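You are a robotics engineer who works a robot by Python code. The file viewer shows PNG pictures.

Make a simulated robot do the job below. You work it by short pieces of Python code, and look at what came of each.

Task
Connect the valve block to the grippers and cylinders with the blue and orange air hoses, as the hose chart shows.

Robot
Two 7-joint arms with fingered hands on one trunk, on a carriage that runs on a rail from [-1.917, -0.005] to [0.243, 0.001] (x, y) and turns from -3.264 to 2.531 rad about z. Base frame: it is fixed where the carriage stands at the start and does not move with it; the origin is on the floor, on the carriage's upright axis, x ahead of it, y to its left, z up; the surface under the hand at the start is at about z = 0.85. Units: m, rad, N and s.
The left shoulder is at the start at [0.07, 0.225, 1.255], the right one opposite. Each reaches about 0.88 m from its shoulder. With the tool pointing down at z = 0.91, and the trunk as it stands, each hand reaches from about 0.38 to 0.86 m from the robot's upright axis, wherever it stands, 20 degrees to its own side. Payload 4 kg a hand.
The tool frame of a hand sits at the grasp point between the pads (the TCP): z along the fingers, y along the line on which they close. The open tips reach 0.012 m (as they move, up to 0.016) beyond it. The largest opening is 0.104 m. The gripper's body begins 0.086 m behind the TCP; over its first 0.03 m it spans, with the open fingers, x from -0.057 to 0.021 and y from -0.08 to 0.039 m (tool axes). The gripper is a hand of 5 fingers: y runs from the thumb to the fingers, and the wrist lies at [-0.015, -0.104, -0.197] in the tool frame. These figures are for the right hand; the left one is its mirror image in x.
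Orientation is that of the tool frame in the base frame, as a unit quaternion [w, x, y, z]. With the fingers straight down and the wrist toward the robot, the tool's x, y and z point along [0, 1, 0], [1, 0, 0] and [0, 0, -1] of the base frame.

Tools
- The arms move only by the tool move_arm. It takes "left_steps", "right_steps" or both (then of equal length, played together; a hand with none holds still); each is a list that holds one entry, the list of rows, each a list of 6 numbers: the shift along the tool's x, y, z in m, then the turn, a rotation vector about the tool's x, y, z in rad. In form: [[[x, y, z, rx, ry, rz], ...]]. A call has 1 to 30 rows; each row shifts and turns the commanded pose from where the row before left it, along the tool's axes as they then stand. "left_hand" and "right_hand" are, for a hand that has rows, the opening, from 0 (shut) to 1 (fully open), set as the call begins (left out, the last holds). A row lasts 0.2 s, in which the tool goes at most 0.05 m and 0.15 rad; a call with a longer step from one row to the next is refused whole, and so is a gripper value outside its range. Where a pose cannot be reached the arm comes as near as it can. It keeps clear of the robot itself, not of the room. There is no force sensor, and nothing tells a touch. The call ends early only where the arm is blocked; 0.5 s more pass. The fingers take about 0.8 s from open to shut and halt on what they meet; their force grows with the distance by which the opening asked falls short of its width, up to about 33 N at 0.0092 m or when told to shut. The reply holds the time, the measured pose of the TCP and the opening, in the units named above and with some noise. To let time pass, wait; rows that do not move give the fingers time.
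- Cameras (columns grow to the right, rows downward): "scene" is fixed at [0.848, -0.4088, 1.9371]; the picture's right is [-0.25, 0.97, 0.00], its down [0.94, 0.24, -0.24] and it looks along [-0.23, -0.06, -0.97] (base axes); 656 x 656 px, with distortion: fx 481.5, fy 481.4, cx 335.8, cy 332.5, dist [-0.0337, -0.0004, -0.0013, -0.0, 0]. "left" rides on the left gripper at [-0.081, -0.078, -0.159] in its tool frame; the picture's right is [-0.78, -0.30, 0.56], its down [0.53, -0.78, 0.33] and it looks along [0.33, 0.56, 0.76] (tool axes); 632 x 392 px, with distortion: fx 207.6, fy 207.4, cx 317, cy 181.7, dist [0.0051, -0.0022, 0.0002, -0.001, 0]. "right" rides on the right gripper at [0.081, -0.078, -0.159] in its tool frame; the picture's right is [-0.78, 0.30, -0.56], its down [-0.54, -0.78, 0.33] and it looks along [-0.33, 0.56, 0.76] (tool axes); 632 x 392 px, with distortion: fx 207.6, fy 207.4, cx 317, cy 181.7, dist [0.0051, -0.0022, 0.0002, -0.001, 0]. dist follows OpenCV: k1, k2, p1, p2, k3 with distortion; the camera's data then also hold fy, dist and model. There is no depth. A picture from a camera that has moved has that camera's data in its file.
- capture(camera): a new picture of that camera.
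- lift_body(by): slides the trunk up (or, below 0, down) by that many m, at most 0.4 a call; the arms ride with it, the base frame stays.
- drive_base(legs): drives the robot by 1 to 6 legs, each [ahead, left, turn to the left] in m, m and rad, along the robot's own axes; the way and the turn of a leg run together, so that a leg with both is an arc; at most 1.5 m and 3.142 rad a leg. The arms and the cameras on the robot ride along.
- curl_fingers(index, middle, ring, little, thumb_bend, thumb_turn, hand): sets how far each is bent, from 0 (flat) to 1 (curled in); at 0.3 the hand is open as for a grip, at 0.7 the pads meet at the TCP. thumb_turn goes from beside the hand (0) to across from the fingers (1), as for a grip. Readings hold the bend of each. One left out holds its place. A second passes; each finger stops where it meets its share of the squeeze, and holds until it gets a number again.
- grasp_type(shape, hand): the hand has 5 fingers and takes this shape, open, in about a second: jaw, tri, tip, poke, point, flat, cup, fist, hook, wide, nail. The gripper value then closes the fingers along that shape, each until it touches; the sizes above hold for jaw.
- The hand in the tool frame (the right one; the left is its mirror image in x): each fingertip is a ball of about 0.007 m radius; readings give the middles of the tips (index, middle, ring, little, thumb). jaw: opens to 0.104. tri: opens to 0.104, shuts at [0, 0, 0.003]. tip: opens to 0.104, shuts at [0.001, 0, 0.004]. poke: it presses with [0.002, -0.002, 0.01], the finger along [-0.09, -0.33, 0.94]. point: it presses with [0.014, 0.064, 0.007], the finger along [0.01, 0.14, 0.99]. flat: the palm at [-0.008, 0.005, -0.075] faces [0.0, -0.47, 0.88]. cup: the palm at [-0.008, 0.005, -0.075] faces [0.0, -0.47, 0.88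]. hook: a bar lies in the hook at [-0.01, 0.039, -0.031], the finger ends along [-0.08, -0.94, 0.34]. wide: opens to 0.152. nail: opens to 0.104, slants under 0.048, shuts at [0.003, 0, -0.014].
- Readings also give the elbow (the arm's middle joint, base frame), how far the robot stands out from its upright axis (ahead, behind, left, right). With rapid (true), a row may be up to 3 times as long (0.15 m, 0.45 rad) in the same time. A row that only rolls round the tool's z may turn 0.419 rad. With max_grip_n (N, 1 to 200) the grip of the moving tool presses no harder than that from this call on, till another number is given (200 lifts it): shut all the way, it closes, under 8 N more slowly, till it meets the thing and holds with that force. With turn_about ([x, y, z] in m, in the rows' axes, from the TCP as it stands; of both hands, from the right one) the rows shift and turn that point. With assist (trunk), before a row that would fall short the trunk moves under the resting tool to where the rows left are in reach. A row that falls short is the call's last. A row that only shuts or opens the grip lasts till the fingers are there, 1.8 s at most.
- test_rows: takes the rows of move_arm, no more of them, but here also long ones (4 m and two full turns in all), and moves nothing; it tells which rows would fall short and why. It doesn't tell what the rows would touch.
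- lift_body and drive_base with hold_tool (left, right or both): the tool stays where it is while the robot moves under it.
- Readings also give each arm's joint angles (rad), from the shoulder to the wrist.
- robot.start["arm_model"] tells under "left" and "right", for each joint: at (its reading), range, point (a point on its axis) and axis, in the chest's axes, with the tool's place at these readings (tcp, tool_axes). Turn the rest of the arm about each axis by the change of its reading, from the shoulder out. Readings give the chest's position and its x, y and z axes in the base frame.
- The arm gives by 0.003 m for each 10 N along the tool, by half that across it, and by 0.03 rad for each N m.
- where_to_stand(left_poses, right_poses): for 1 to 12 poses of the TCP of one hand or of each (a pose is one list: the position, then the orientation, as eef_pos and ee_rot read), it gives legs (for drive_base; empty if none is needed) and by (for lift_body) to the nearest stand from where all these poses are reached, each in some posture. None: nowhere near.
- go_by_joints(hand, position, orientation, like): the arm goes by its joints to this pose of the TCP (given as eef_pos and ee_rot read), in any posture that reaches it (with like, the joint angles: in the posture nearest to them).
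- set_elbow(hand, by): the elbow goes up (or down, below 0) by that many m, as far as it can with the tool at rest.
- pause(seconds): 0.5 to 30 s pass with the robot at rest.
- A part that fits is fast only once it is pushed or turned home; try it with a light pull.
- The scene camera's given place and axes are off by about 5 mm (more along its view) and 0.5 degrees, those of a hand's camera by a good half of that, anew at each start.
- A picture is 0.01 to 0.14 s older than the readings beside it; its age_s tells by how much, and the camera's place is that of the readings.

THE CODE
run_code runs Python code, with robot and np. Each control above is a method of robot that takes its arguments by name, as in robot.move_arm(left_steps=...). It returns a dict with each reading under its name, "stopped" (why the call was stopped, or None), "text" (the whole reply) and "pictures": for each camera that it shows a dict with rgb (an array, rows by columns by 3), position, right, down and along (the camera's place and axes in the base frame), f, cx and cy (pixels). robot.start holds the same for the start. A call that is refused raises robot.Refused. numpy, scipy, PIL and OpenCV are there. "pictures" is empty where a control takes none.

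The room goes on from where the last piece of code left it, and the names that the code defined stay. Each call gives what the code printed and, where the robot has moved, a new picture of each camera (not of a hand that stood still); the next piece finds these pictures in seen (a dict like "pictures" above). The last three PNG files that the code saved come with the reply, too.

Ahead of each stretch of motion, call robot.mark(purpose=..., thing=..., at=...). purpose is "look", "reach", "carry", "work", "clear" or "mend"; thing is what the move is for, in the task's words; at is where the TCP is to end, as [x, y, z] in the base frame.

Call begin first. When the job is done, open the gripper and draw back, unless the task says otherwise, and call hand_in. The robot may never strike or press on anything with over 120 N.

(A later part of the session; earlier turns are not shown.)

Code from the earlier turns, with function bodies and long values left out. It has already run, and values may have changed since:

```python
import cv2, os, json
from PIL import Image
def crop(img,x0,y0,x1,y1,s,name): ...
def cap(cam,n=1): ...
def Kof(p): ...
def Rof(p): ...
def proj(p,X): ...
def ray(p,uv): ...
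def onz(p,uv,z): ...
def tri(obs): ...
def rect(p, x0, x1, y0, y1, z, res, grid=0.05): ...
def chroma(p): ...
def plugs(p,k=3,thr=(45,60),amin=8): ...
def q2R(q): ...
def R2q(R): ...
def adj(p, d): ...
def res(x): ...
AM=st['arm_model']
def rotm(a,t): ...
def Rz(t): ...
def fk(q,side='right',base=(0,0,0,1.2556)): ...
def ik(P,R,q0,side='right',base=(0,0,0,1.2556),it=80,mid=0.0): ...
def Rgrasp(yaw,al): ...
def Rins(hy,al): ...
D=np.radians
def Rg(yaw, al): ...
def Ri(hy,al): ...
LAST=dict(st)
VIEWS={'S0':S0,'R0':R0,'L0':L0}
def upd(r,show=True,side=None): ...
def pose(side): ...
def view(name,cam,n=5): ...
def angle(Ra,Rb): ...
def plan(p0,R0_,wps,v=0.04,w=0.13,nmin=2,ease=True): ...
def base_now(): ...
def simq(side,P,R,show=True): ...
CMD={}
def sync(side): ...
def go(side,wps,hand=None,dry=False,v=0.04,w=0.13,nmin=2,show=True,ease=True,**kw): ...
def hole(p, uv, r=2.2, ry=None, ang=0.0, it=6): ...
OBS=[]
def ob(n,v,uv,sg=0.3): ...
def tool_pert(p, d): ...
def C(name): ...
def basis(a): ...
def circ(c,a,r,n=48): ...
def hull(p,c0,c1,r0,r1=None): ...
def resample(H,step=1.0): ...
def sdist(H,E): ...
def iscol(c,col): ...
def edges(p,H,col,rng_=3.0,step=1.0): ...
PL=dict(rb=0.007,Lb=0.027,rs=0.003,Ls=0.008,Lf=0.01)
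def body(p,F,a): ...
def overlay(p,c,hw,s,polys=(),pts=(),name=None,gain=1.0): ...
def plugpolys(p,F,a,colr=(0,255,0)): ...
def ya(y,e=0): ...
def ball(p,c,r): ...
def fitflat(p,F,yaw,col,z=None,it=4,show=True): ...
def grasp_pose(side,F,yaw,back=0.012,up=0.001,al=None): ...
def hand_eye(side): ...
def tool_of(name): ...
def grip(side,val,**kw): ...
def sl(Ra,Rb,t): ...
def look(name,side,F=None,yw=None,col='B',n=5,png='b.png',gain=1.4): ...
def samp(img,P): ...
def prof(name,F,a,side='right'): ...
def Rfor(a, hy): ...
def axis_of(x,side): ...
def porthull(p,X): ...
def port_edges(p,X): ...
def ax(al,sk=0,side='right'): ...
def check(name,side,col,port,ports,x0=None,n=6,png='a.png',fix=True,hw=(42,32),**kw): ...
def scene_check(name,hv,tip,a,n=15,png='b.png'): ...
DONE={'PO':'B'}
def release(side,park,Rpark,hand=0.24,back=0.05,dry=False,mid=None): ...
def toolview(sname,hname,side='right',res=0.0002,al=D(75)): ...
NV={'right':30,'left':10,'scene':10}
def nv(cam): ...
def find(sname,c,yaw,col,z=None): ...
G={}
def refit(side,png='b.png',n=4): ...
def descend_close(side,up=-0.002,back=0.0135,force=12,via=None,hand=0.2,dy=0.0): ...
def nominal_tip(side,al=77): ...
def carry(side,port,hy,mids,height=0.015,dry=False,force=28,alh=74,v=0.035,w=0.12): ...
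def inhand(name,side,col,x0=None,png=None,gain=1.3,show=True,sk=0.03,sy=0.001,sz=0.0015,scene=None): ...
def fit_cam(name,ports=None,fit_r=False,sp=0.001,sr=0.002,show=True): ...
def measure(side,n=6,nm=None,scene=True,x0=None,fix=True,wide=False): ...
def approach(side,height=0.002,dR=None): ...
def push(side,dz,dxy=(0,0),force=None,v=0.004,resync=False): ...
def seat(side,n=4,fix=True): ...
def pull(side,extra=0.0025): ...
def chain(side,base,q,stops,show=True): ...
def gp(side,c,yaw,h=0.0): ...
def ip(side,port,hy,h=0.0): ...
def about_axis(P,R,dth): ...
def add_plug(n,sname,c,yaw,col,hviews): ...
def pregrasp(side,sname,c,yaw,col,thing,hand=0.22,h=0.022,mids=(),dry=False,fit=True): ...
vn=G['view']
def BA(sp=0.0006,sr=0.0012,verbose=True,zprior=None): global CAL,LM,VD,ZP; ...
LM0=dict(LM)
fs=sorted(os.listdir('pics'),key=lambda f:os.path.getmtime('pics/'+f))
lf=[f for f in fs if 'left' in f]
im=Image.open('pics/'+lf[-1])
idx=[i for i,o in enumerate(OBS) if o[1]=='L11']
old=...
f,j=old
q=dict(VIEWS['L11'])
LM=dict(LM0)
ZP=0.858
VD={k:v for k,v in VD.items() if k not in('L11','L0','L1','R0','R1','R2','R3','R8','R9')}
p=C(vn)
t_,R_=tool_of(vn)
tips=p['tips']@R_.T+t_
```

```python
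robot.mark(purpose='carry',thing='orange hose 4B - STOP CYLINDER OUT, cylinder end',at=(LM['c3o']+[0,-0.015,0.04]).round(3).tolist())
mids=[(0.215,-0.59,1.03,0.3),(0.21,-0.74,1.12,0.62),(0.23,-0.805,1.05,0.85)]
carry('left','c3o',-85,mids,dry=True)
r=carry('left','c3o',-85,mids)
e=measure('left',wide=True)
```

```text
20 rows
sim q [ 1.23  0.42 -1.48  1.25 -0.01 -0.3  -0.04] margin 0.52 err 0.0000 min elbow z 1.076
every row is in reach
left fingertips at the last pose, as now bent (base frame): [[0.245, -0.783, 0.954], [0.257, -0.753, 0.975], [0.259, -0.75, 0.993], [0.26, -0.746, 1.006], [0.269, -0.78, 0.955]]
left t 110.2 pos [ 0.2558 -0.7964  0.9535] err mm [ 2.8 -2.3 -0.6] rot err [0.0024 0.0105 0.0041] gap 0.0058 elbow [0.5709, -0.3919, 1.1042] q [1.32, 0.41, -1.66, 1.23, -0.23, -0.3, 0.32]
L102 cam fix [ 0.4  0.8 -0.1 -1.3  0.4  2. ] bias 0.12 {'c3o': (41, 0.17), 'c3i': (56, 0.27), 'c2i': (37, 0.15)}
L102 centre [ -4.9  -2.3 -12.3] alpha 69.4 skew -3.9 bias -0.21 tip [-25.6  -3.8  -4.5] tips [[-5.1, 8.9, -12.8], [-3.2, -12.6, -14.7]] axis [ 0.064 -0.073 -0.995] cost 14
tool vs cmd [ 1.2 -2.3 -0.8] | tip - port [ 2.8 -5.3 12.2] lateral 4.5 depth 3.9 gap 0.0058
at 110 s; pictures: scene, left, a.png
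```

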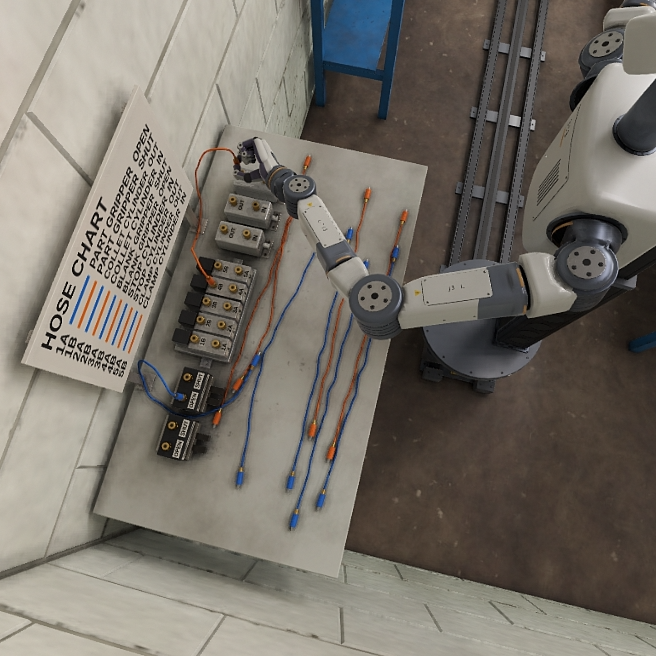

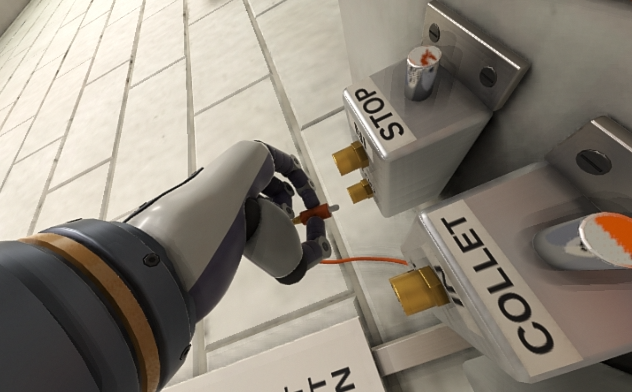

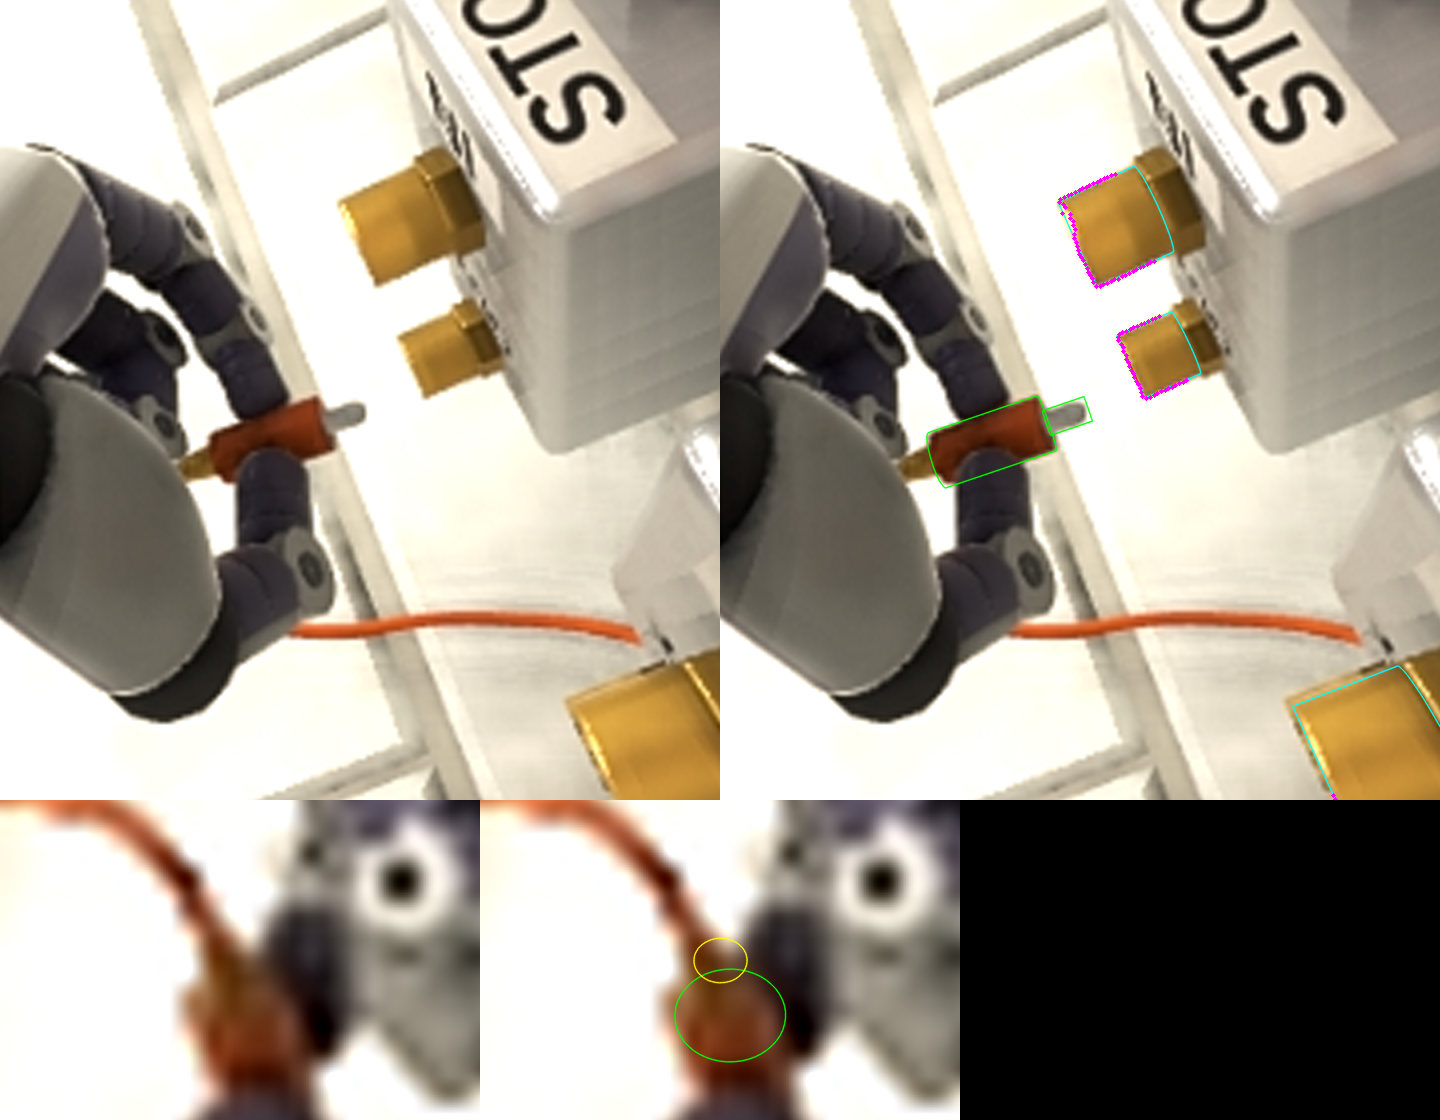

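```python
def with_scene(side,du):
    x,tip,a,im=inhand(G['view'],side,G['col'],G['x'],scene=(C(G['sview']),G['stop']+np.array(du))); G.update(x=x,tip=tip,a=a)
    t_,R_=tool_of(G['view']); print('tip - port',((R_@tip+t_-LM[G['port']])*1e3).round(1))
with_scene('left',(-0.8,-0.5))
robot.mark(purpose='work',thing='plug orange hose 4B into STOP CYLINDER OUT',at=(LM['c3o']+[0,-0.015,0.012]).round(3).tolist())
approach('left',0.0025); e=measure('left',x0=G['x'])
```

```text
L102 centre [ -4.5  -1.9 -11.5] alpha 71.5 skew -4.8 bias -0.20 tip [-25.5  -3.7  -4.5] tips [[-5.1, 8.9, -12.8], [-3.2, -12.6, -14.7]] axis [ 0.077 -0.035 -0.996] cost 15
tip - port [ 2.7 -5.3 12.3]
left t 111.2 pos [ 0.2543 -0.7926  0.9426] err mm [ 2.9 -1.6 -0.9] rot err [ 0.0022 -0.0034  0.0032] gap 0.0058 elbow [0.5711, -0.3865, 1.0933] q [1.29, 0.41, -1.63, 1.24, -0.26, -0.31, 0.32]
L103 cam fix [-0.7  2.5  0.2 -2.8  0.4  1.7] bias 0.15 {'c3o': (39, 0.12), 'c3i': (54, 0.25), 'c2o': (17, 0.21), 'c2i': (63, 0.27)}
L103 centre [ -5.   -2.5 -12.5] alpha 70.5 skew -4.3 bias -0.19 tip [-25.9  -4.1  -5. ] tips [[-5.1, 8.9, -12.8], [-3.2, -12.6, -14.7]] axis [ 0.069 -0.051 -0.996] cost 14
tool vs cmd [ 0.8 -0.2 -0.7] | tip - port [1.1 0.5 1.6] lateral 0.8 depth -0.8 gap 0.0058
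at 111 s; pictures: scene, left, a.png
```

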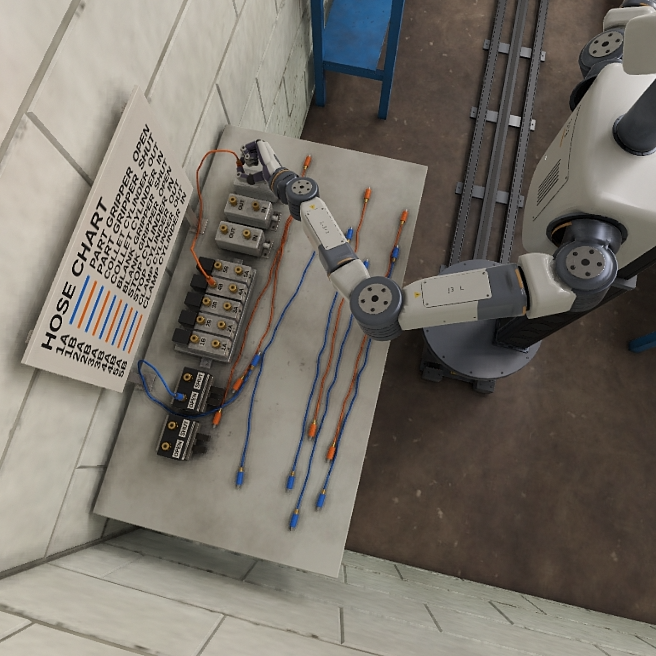

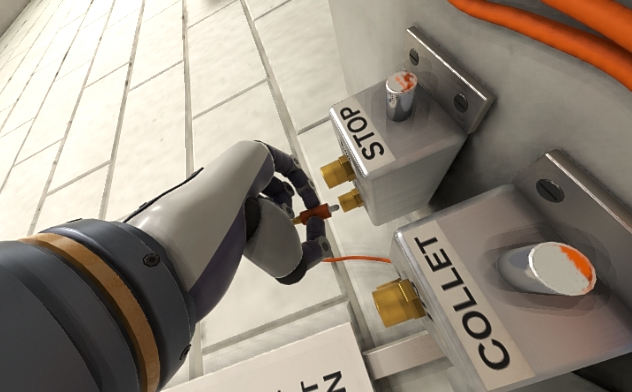

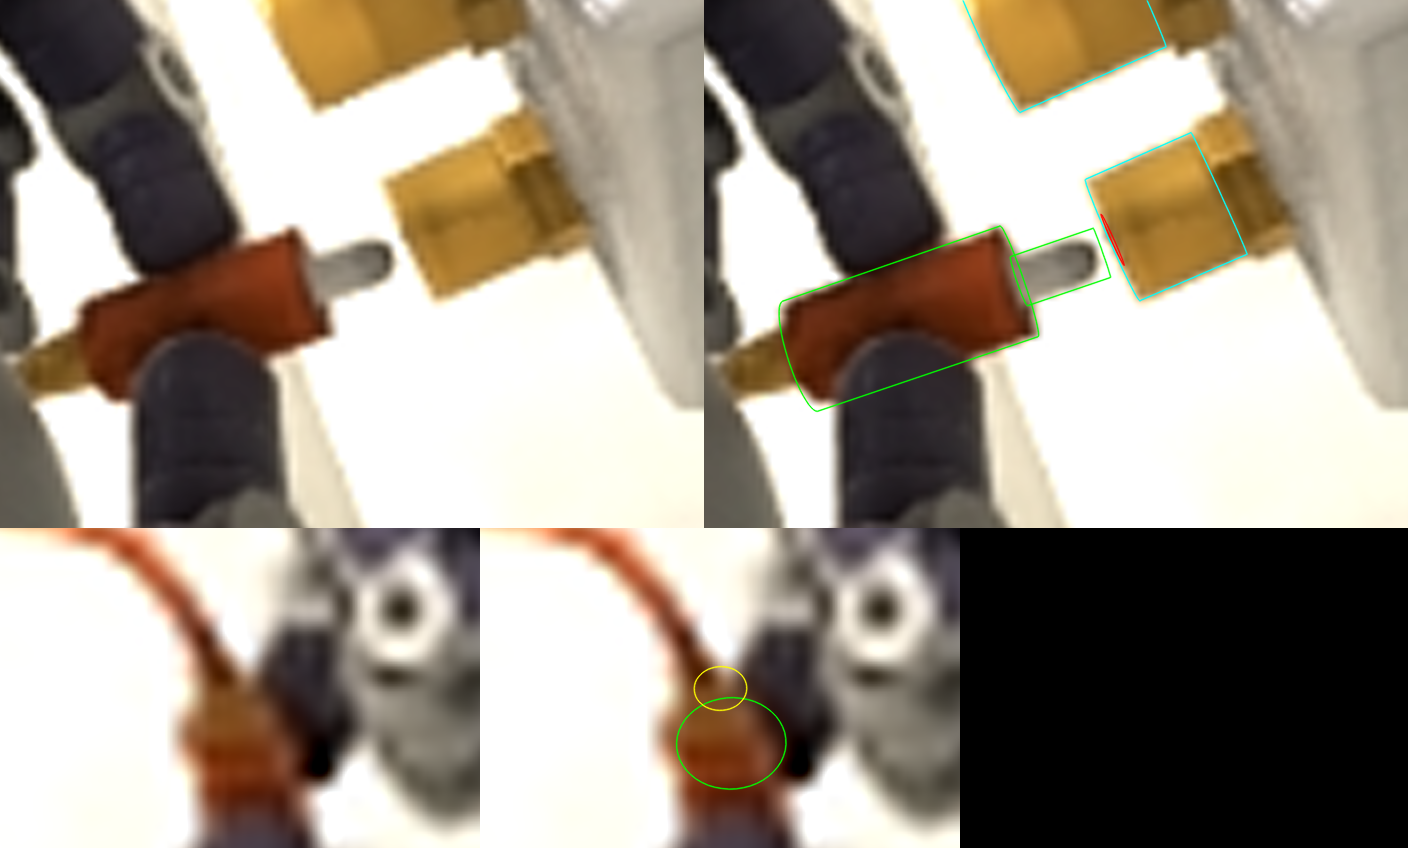

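```python
def enter(side,e,depth=0.006,bias=(0,0)):
    # tip onto the port's axis, into the mouth, then the pinch over the axis
    t_,R_=tool_of(G['view']); CMD[side]=(t_,R_); ab=R_@G['a']
    d1=np.r_[-e[0]+bias[0],-e[1]+bias[1],0]; d2=np.r_[0.022*ab[:2]*0.8,0]; z0=max(e[2],0)
    wp=[(t_+d1+[0,0,-z0*0.6],R_),(t_+d1+[0,0,-z0-0.0025],R_),(t_+d1+d2+[0,0,-z0-depth],R_)]
    rows=[]; pp=t_
    for w,_ in wp: rows.append([float(v) for v in R_.T@(w-pp)]+[0.,0.,0.]); pp=w
    r=upd(robot.move_arm(**{side+'_steps':[rows],side+'_hand':0.0},max_grip_n=33),show=False); CMD[side]=(pp,R_)
    return measure(side,scene=False,x0=G['x'],n=4)
e=enter('left',e,bias=(0,0.0005))
```

```text
L104 cam fix [-0.5  2.7  0.5 -1.9  0.8  1.4] bias 0.20 {'c3o': (39, 0.13), 'c3i': (55, 0.24), 'c2o': (16, 0.3), 'c2i': (66, 0.36)}
L104 centre [ -3.9  -2.1 -11.7] alpha 75.3 skew -1.8 bias -0.24 tip [-25.4  -2.7  -6. ] tips [[-4.4, 10.2, -13.3], [-2.8, -12.4, -15.0]] axis [ 0.025  0.026 -0.999] cost 7
tool vs cmd [0.5 0.4 3. ] | tip - port [ 0.4  0.6 -2.2] lateral 0.2 depth -0.7 gap 0.0049
at 112 s; pictures: scene, left, a.png
```

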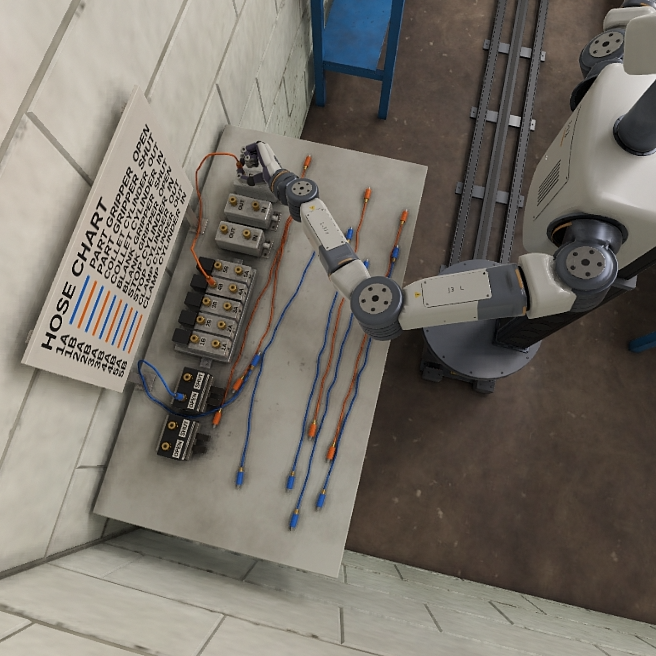

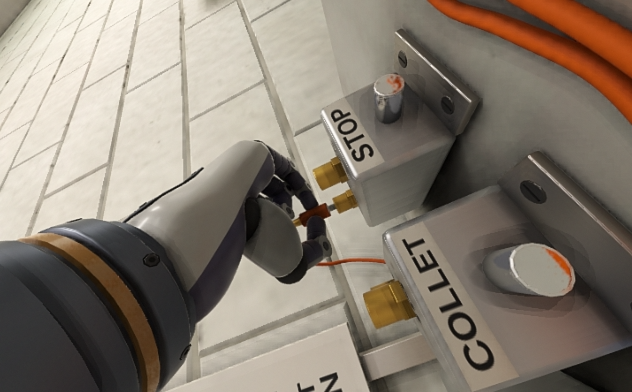

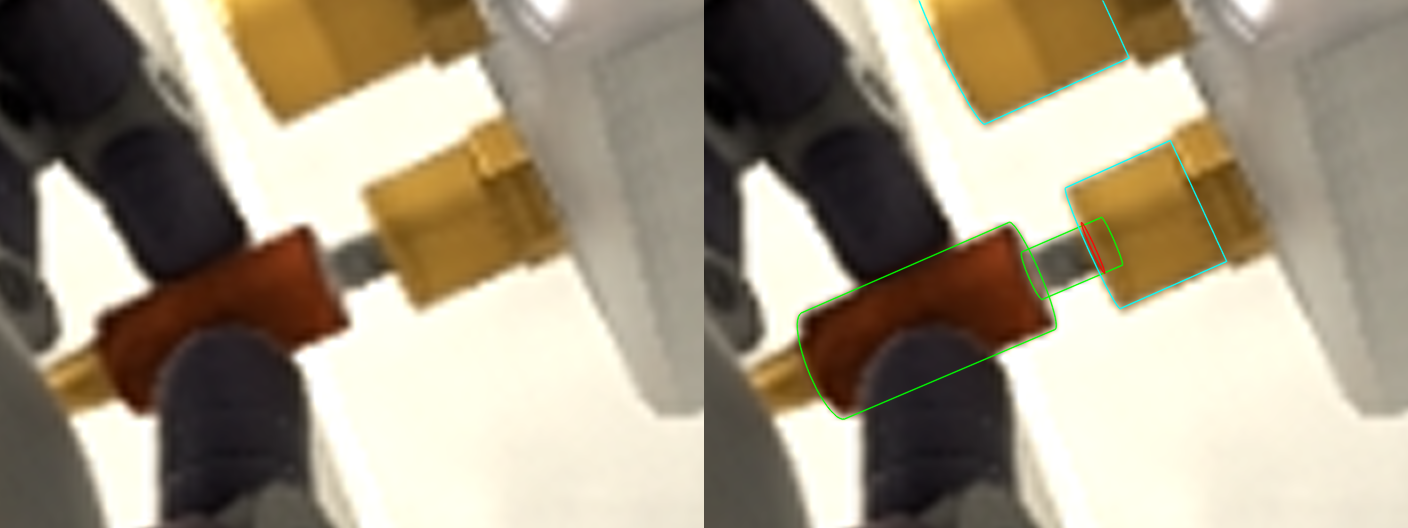

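```python
def home(side,dz=0.013):
    push(side,dz); xa,ia=seat(side)
    if xa[0]>0.0012:
        print('not yet home'); Image.fromarray(ia).save('a.png'); return False
    ok,ib=pull(side); Image.fromarray(np.hstack([ia,ib])).save('a.png'); print('holds' if ok else 'CAME UP'); return ok
ok=home('left')
```

```text
left t 113.5 pos [ 0.2557 -0.7922  0.9307] err mm [ 3.4 -0.1  8.4] rot err [-0.0055 -0.0093 -0.0001] gap 0.0041 elbow [0.5627, -0.385, 1.0852] q [1.25, 0.4, -1.6, 1.2, -0.3, -0.29, 0.32]
L105 gap at port mm 0.4, side -0.1, lean -1.9 deg tool vs cmd [0.7 0.6 7.8] gap 0.0041
L106 gap at port mm 0.5, side -0.0, lean 0.2 deg tool vs cmd [ 0.6 -0.  -1.3] gap 0.0037
holds
at 114 s; pictures: scene, left, a.png
```

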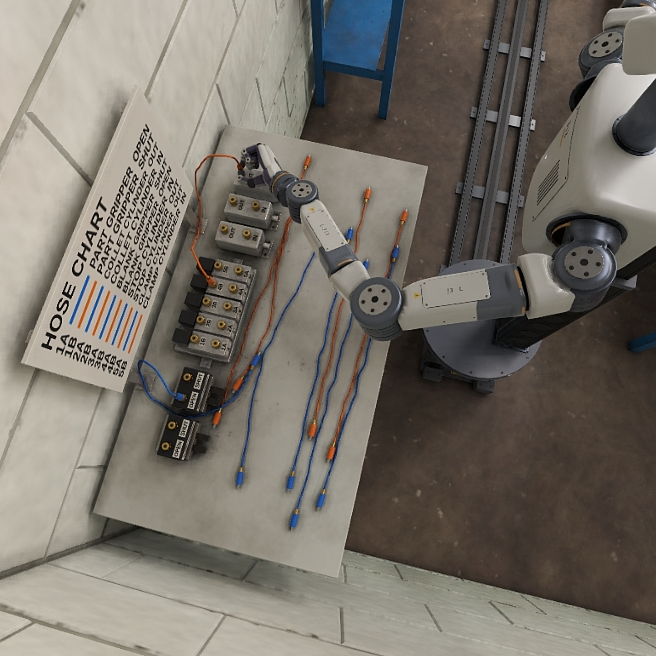

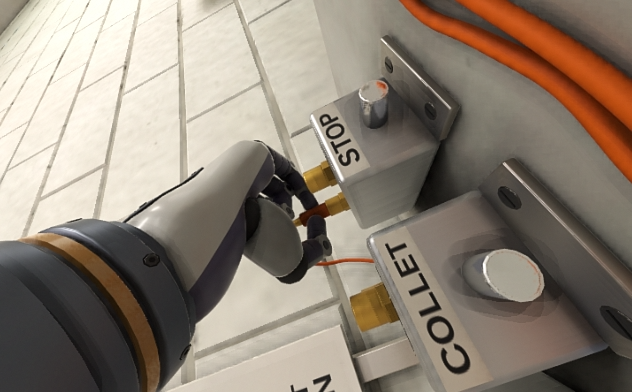

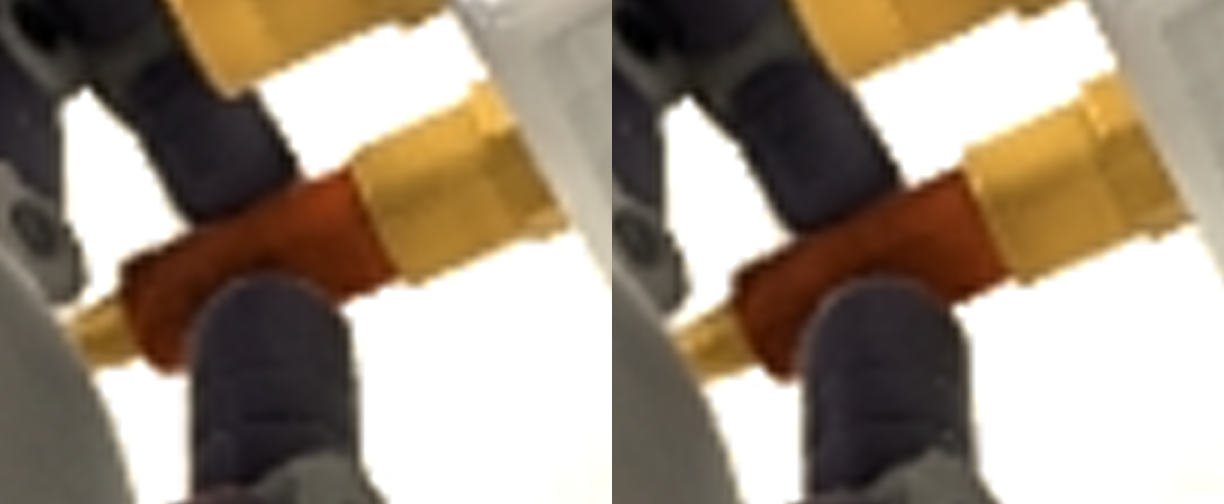

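```python
import inspect, types
names=[k for k,v in globals().items() if isinstance(v,types.FunctionType)]
print(PL, DONE, {k:v.round(4).tolist() for k,v in LM.items()})
name=nv('scene'); view(name,'scene',10)
Image.fromarray(rect(C(name),0.10,1.02,-0.92,-0.35,0.856,0.0006,0.05)).save('r.png')
```

```text
{'rb': 0.0063, 'Lb': 0.0255, 'rs': 0.0028, 'Ls': 0.0095, 'Lf': 0.01} {'PO': 'B', '4B': 'O', 'c3o': 'O'} {'1A': [0.6717, -0.7149, 0.9207], '1B': [0.6718, -0.7637, 0.9207], '2A': [0.6278, -0.7149, 0.9207], '2B': [0.6277, -0.7638, 0.9207], '3A': [0.584, -0.7149, 0.9207], '3B': [0.5839, -0.7638, 0.9207], '4A': [0.5399, -0.715, 0.9207], '4B': [0.5401, -0.7637, 0.9207], '5A': [0.4961, -0.715, 0.9207], '5B': [0.4962, -0.7636, 0.9207], 'BO': [0.9061, -0.7527, 0.9184], 'BS': [0.8619, -0.7528, 0.9184], 'PO': [0.8008, -0.7526, 0.9184], 'PS': [0.7568, -0.7527, 0.9184], 'b1p': [0.9479, -0.5708, 0.858], 'b2m': [0.2858, -0.549, 0.8582], 'b2p': [0.8794, -0.5922, 0.8583], 'b3m': [0.3224, -0.495, 0.8583], 'b3mm': [0.3219, -0.4951, 0.8582], 'b3p': [0.9178, -0.4859, 0.8581], 'b4m': [0.396, -0.44, 0.8583], 'b4p': [0.9907, -0.4589, 0.858], 'b5m': [0.3449, -0.3763, 0.8572], 'b5p': [0.9382, -0.4139, 0.8583], 'c1i': [0.4038, -0.7232, 0.9177], 'c1o': [0.4038, -0.7793, 0.9177], 'c2i': [0.3286, -0.7236, 0.9177], 'c2o': [0.3287, -0.7795, 0.9177], 'c3i': [0.2539, -0.7234, 0.9177], 'c3o': [0.2538, -0.7793, 0.9177], 'o2m': [0.2296, -0.6382, 0.8582], 'o2mm': [0.1515, -0.6456, 0.858], 'o3mm': [0.2263, -0.5331, 0.8582], 'o3p': [0.8147, -0.5318, 0.8581], 'o4m': [0.2049, -0.4768, 0.8582], 'o4mm': [0.2055, -0.477, 0.8582], 'o4p': [0.7994, -0.4674, 0.8581], 'o5m': [0.2437, -0.3758, 0.8581], 'o5mm': [0.2436, -0.3759, 0.8581], 'o5p': [0.837, -0.4164, 0.8582]}
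at 114 s; pictures: r.png
```

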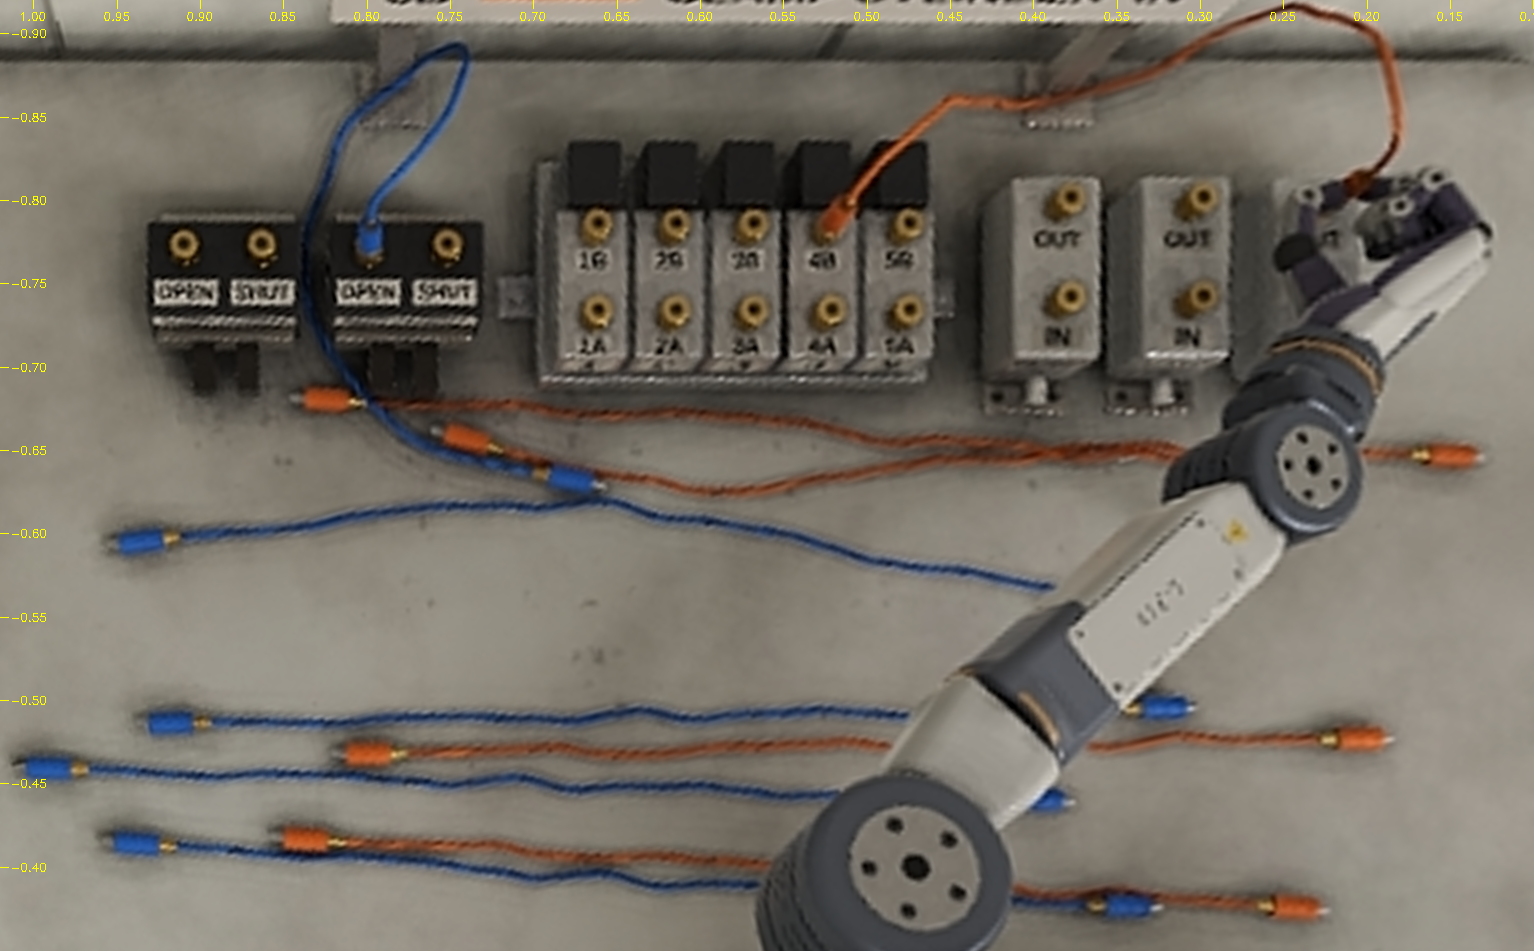

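```python
SN=name
F,yw=find(SN,(0.151,-0.645),D(180),'O')
Pg,Rgp=grasp_pose('left',F,yw,back=0.0135)
P_,R_=CMD['left']
park=np.array([0.215,-0.68,1.0]); Rp=sl(R_,Rgp,0.45)
q0=np.array(LAST['left_joint angles']); b=base_now(); print(b,q0)
Pi,Ri_=ip('left','3B',-105,0.015)
q=chain('left',b,q0,[('rel',[(P_+[0,0.05,0.03],R_),(park,Rp)]),('pre',[(Pg+[0,0,0.06],Rgp),(Pg,Rgp)]),
 ('lift',[(Pg+[0,0,0.03],Rgp),(np.array([0.09,-0.63,1.05]),sl(Rgp,Ri_,0.2)),(np.array([0.07,-0.61,1.22]),sl(Rgp,Ri_,0.5))]),
 ('over',[(np.array([0.3,-0.63,1.12]),sl(Rgp,Ri_,0.75)),(np.array([0.5,-0.72,1.02]),sl(Rgp,Ri_,0.95)),(Pi,Ri_)])])
print(AM['left']['range'])
```

```text
scene: centre [ 0.1534 -0.6466  0.8582] yaw 179.6 27
(0.2413, -0.0002, np.float64(-1.606802371853801), 1.1854) [ 1.264  0.407 -1.623  1.216 -0.276 -0.298  0.311]
  rel    [ 1.3  0.4 -1.4  1.7  0.4 -1.1  0.5] margin 0.79 err 0.000 elbow [ 0.56 -0.39  1.1 ] min z 1.10 10
  pre    [ 1.   0.2 -1.2  1.3  0.5 -1.1  1.2] margin 0.59 err 0.000 elbow [ 0.5  -0.36  1.01] min z 1.01 11
  lift   [ 1.8  0.1 -1.3  1.5  0.8 -1.2  0.6] margin 0.48 err 0.000 elbow [ 0.46 -0.41  1.25] min z 1.01 12
  over   [ 1.5  0.8 -2.1  0.8  0.4  1.  -0.2] margin 0.20 err 0.000 elbow [ 0.69 -0.33  1.15] min z 1.15 15
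[[-1.15192, 2.96706], [-0.40143, 2.56563], [-2.56563, 2.56563], [0.03491, 2.51327], [-2.86234, 2.86234], [-2.00713, 2.00713], [-3.00197, 3.00197]]
at 114 s; pictures: none, as the robot has not moved
```

```python
robot.mark(purpose='clear',thing='plug in STOP OUT',at=park.round(3).tolist())
release('left',park,Rp,hand=0.22)
pregrasp('left',SN,(0.153,-0.6466),180,'O','orange hose for 3B',hand=0.22)
p=C(G['view']); Image.fromarray(cv2.resize(p['rgb'],None,fx=2,fy=2,interpolation=cv2.INTER_CUBIC)).save('c.png')
name=nv('scene'); view(name,'scene',10)
Image.fromarray(rect(C(name),0.10,1.02,-0.92,-0.35,0.856,0.0006,0.05)).save('r.png')
```

```text
left t 117.7 [0.2167, -0.6792, 0.999] elbow [0.568, -0.3951, 1.1229] q [ 1.36  0.41 -1.46  1.67  0.38 -1.04  0.62]
scene: centre [ 0.1534 -0.6466  0.8582] yaw 179.6 27
left t 120.3 pos [ 0.1525 -0.6476  0.8669] err mm [ 0.8 -0.1 -0.2] rot err [ 0.0022 -0.0073 -0.0037] gap 0.023 elbow [0.5051, -0.3743, 1.0232] q [1.05, 0.21, -1.2, 1.37, 0.57, -1.12, 1.25]
tool [ 0.1525 -0.6478  0.8665] vs cmd mm [ 0.8 -0.2 -0.6] rot [ 0.0002 -0.009  -0.004 ] tips [[0.1535, -0.6671, 0.8804], [0.1567, -0.6281, 0.882]]
F [ 0.1381 -0.646   0.8582] yaw 179.6 centre in tool [ 1.2 -1.6  8.4]
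at 120 s; pictures: scene, left, b.png, c.png, r.png
```

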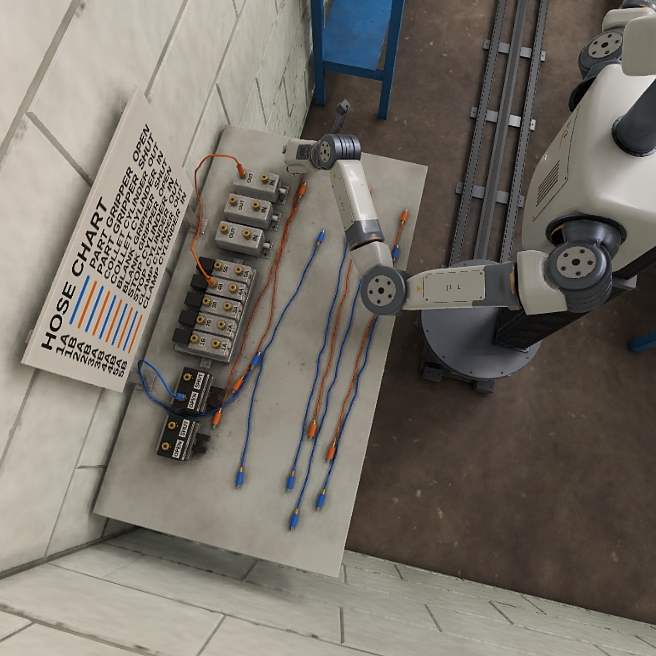

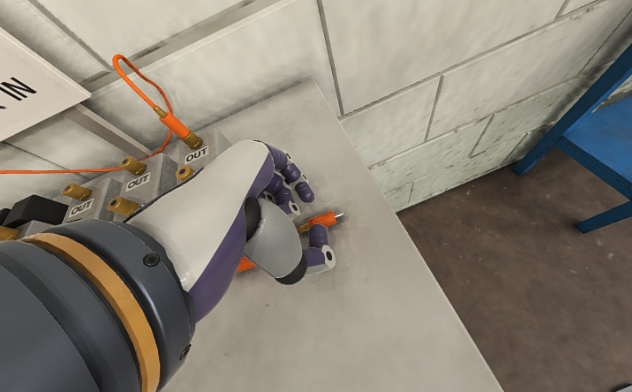

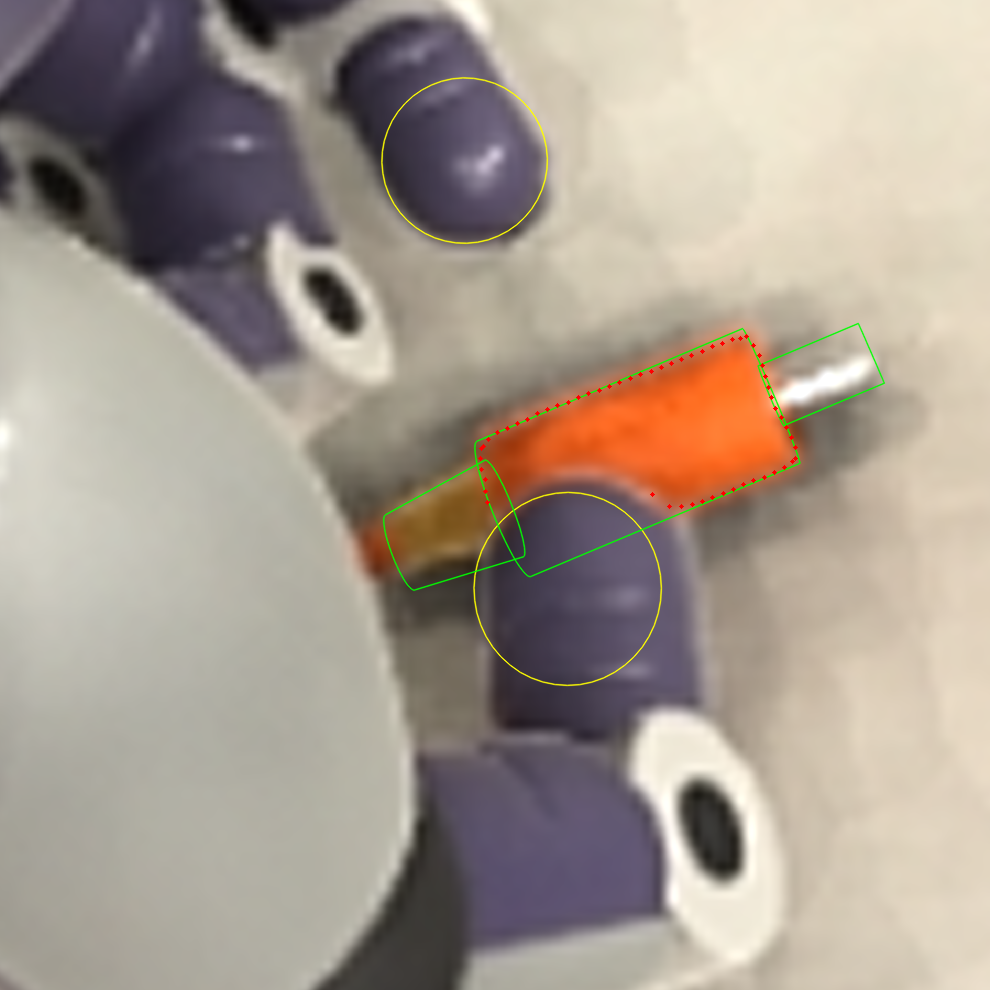

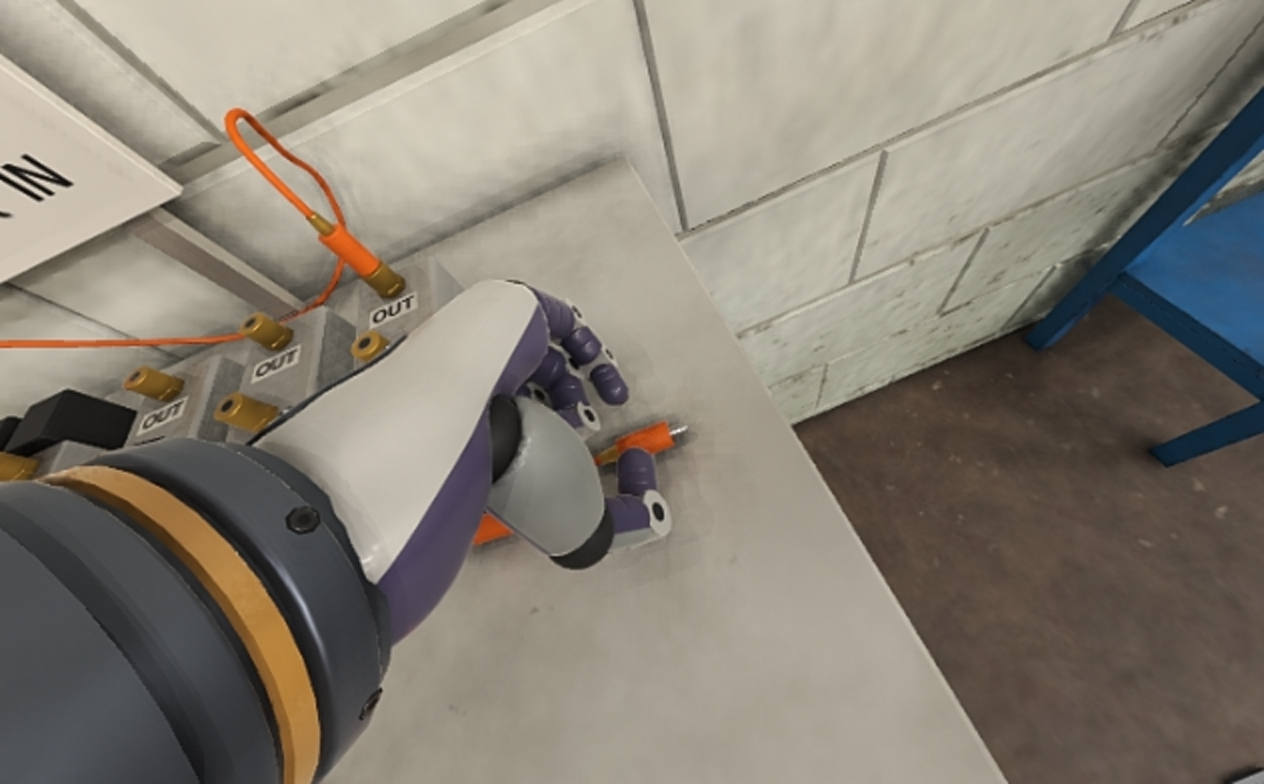

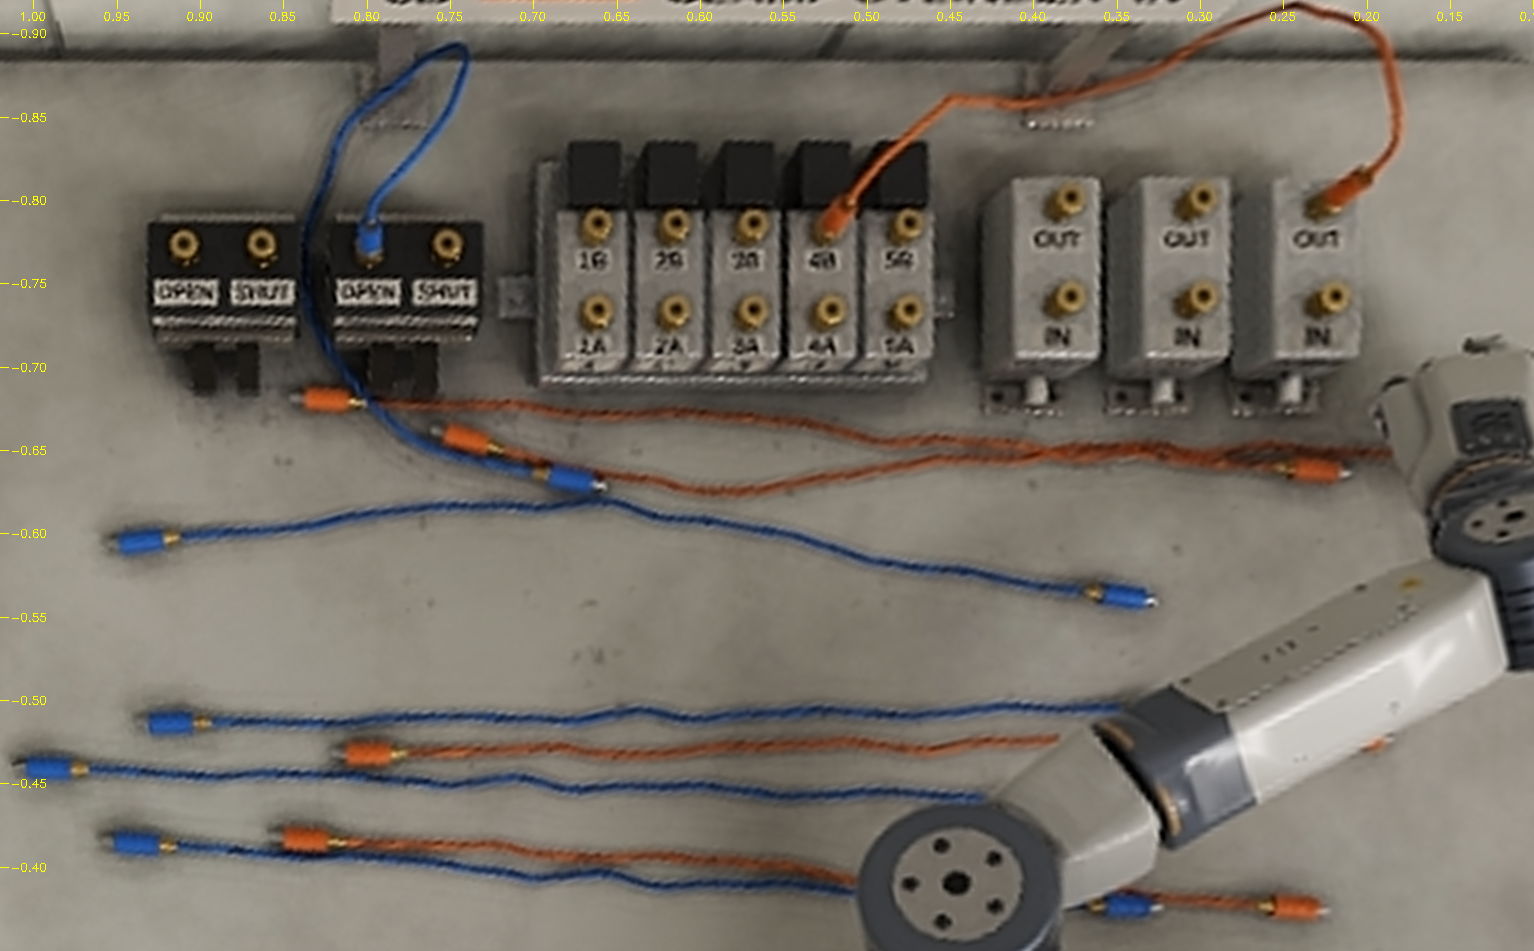

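```python
descend_close('left')
```

```text
left t 121.3 pos [ 0.1504 -0.6462  0.8438] err mm [1.3 0.9 1.7] rot err [-0.0043  0.0006  0.0056] gap 0.0203 elbow [0.4986, -0.3665, 1.008] q [1.01, 0.2, -1.21, 1.34, 0.52, -1.07, 1.26]
t 122.1 gap 0.0095 tips [[-0.0039, 0.0118, -0.0128], [-0.0025, -0.014, -0.0153]] pos [0.1507, -0.6463, 0.8439]
tool [ 0.1493 -0.646   0.843 ] vs cmd mm [0.2 1.2 0.8] rot [-0.0017 -0.003   0.0041] tips [[0.15, -0.6577, 0.8563], [0.1522, -0.632, 0.8582]]
F [ 0.1388 -0.6426  0.8582] yaw 176.2 centre in tool [ -3.1  -2.5 -15. ]
at 122 s; pictures: scene, left, b.png
```

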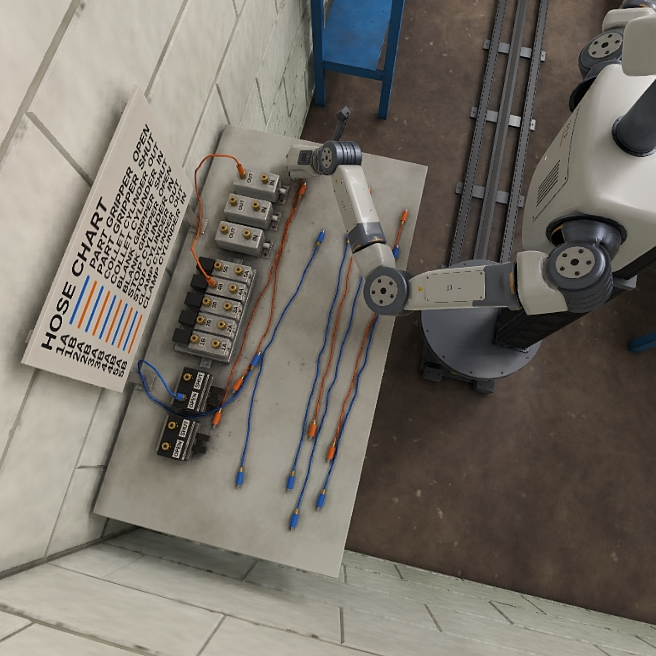

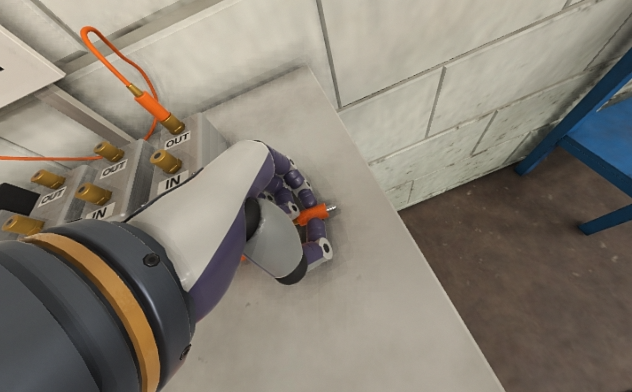

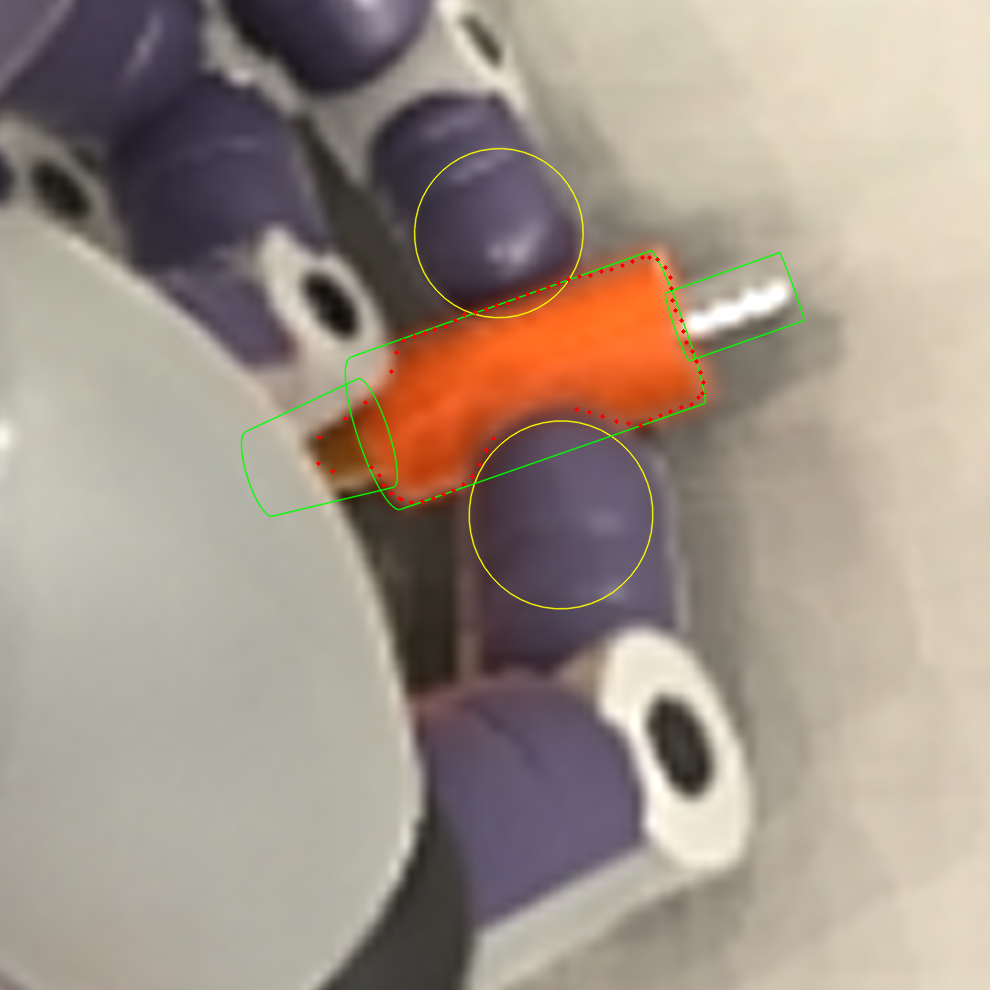

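```python
def look_table(png='r.png',x0=0.10,x1=1.02,y0=-0.92,y1=-0.35,res=0.0006):
    global SN
    SN=nv('scene'); view(SN,'scene',10)
    Image.fromarray(rect(C(SN),x0,x1,y0,y1,0.856,res,0.05)).save(png); return SN
P0,R0=CMD['left']; Rd=Rfor(ax(74,0,'left'),D(-105))
robot.mark(purpose='carry',thing='orange hose for 3B',at=ip('left','3B',-105,0.015)[0].round(3).tolist())
go('left',[(P0+[0,0,0.025],R0),(np.array([0.12,-0.642,0.98]),sl(R0,Rd,0.15)),(np.array([0.10,-0.635,1.12]),sl(R0,Rd,0.35))],v=0.035,w=0.12,hand=0.0,max_grip_n=28)
look_table()
```

```text
left t 124.8 pos [ 0.1007 -0.6351  1.1198] err mm [ 0.7 -0.1 -0.2] rot err [-0.0006 -0.0003  0.0012] gap 0.0065 elbow [0.477, -0.4153, 1.1643] q [1.5, 0.14, -1.24, 1.55, 0.64, -1.27, 0.78]
at 125 s; pictures: scene, left, r.png
```

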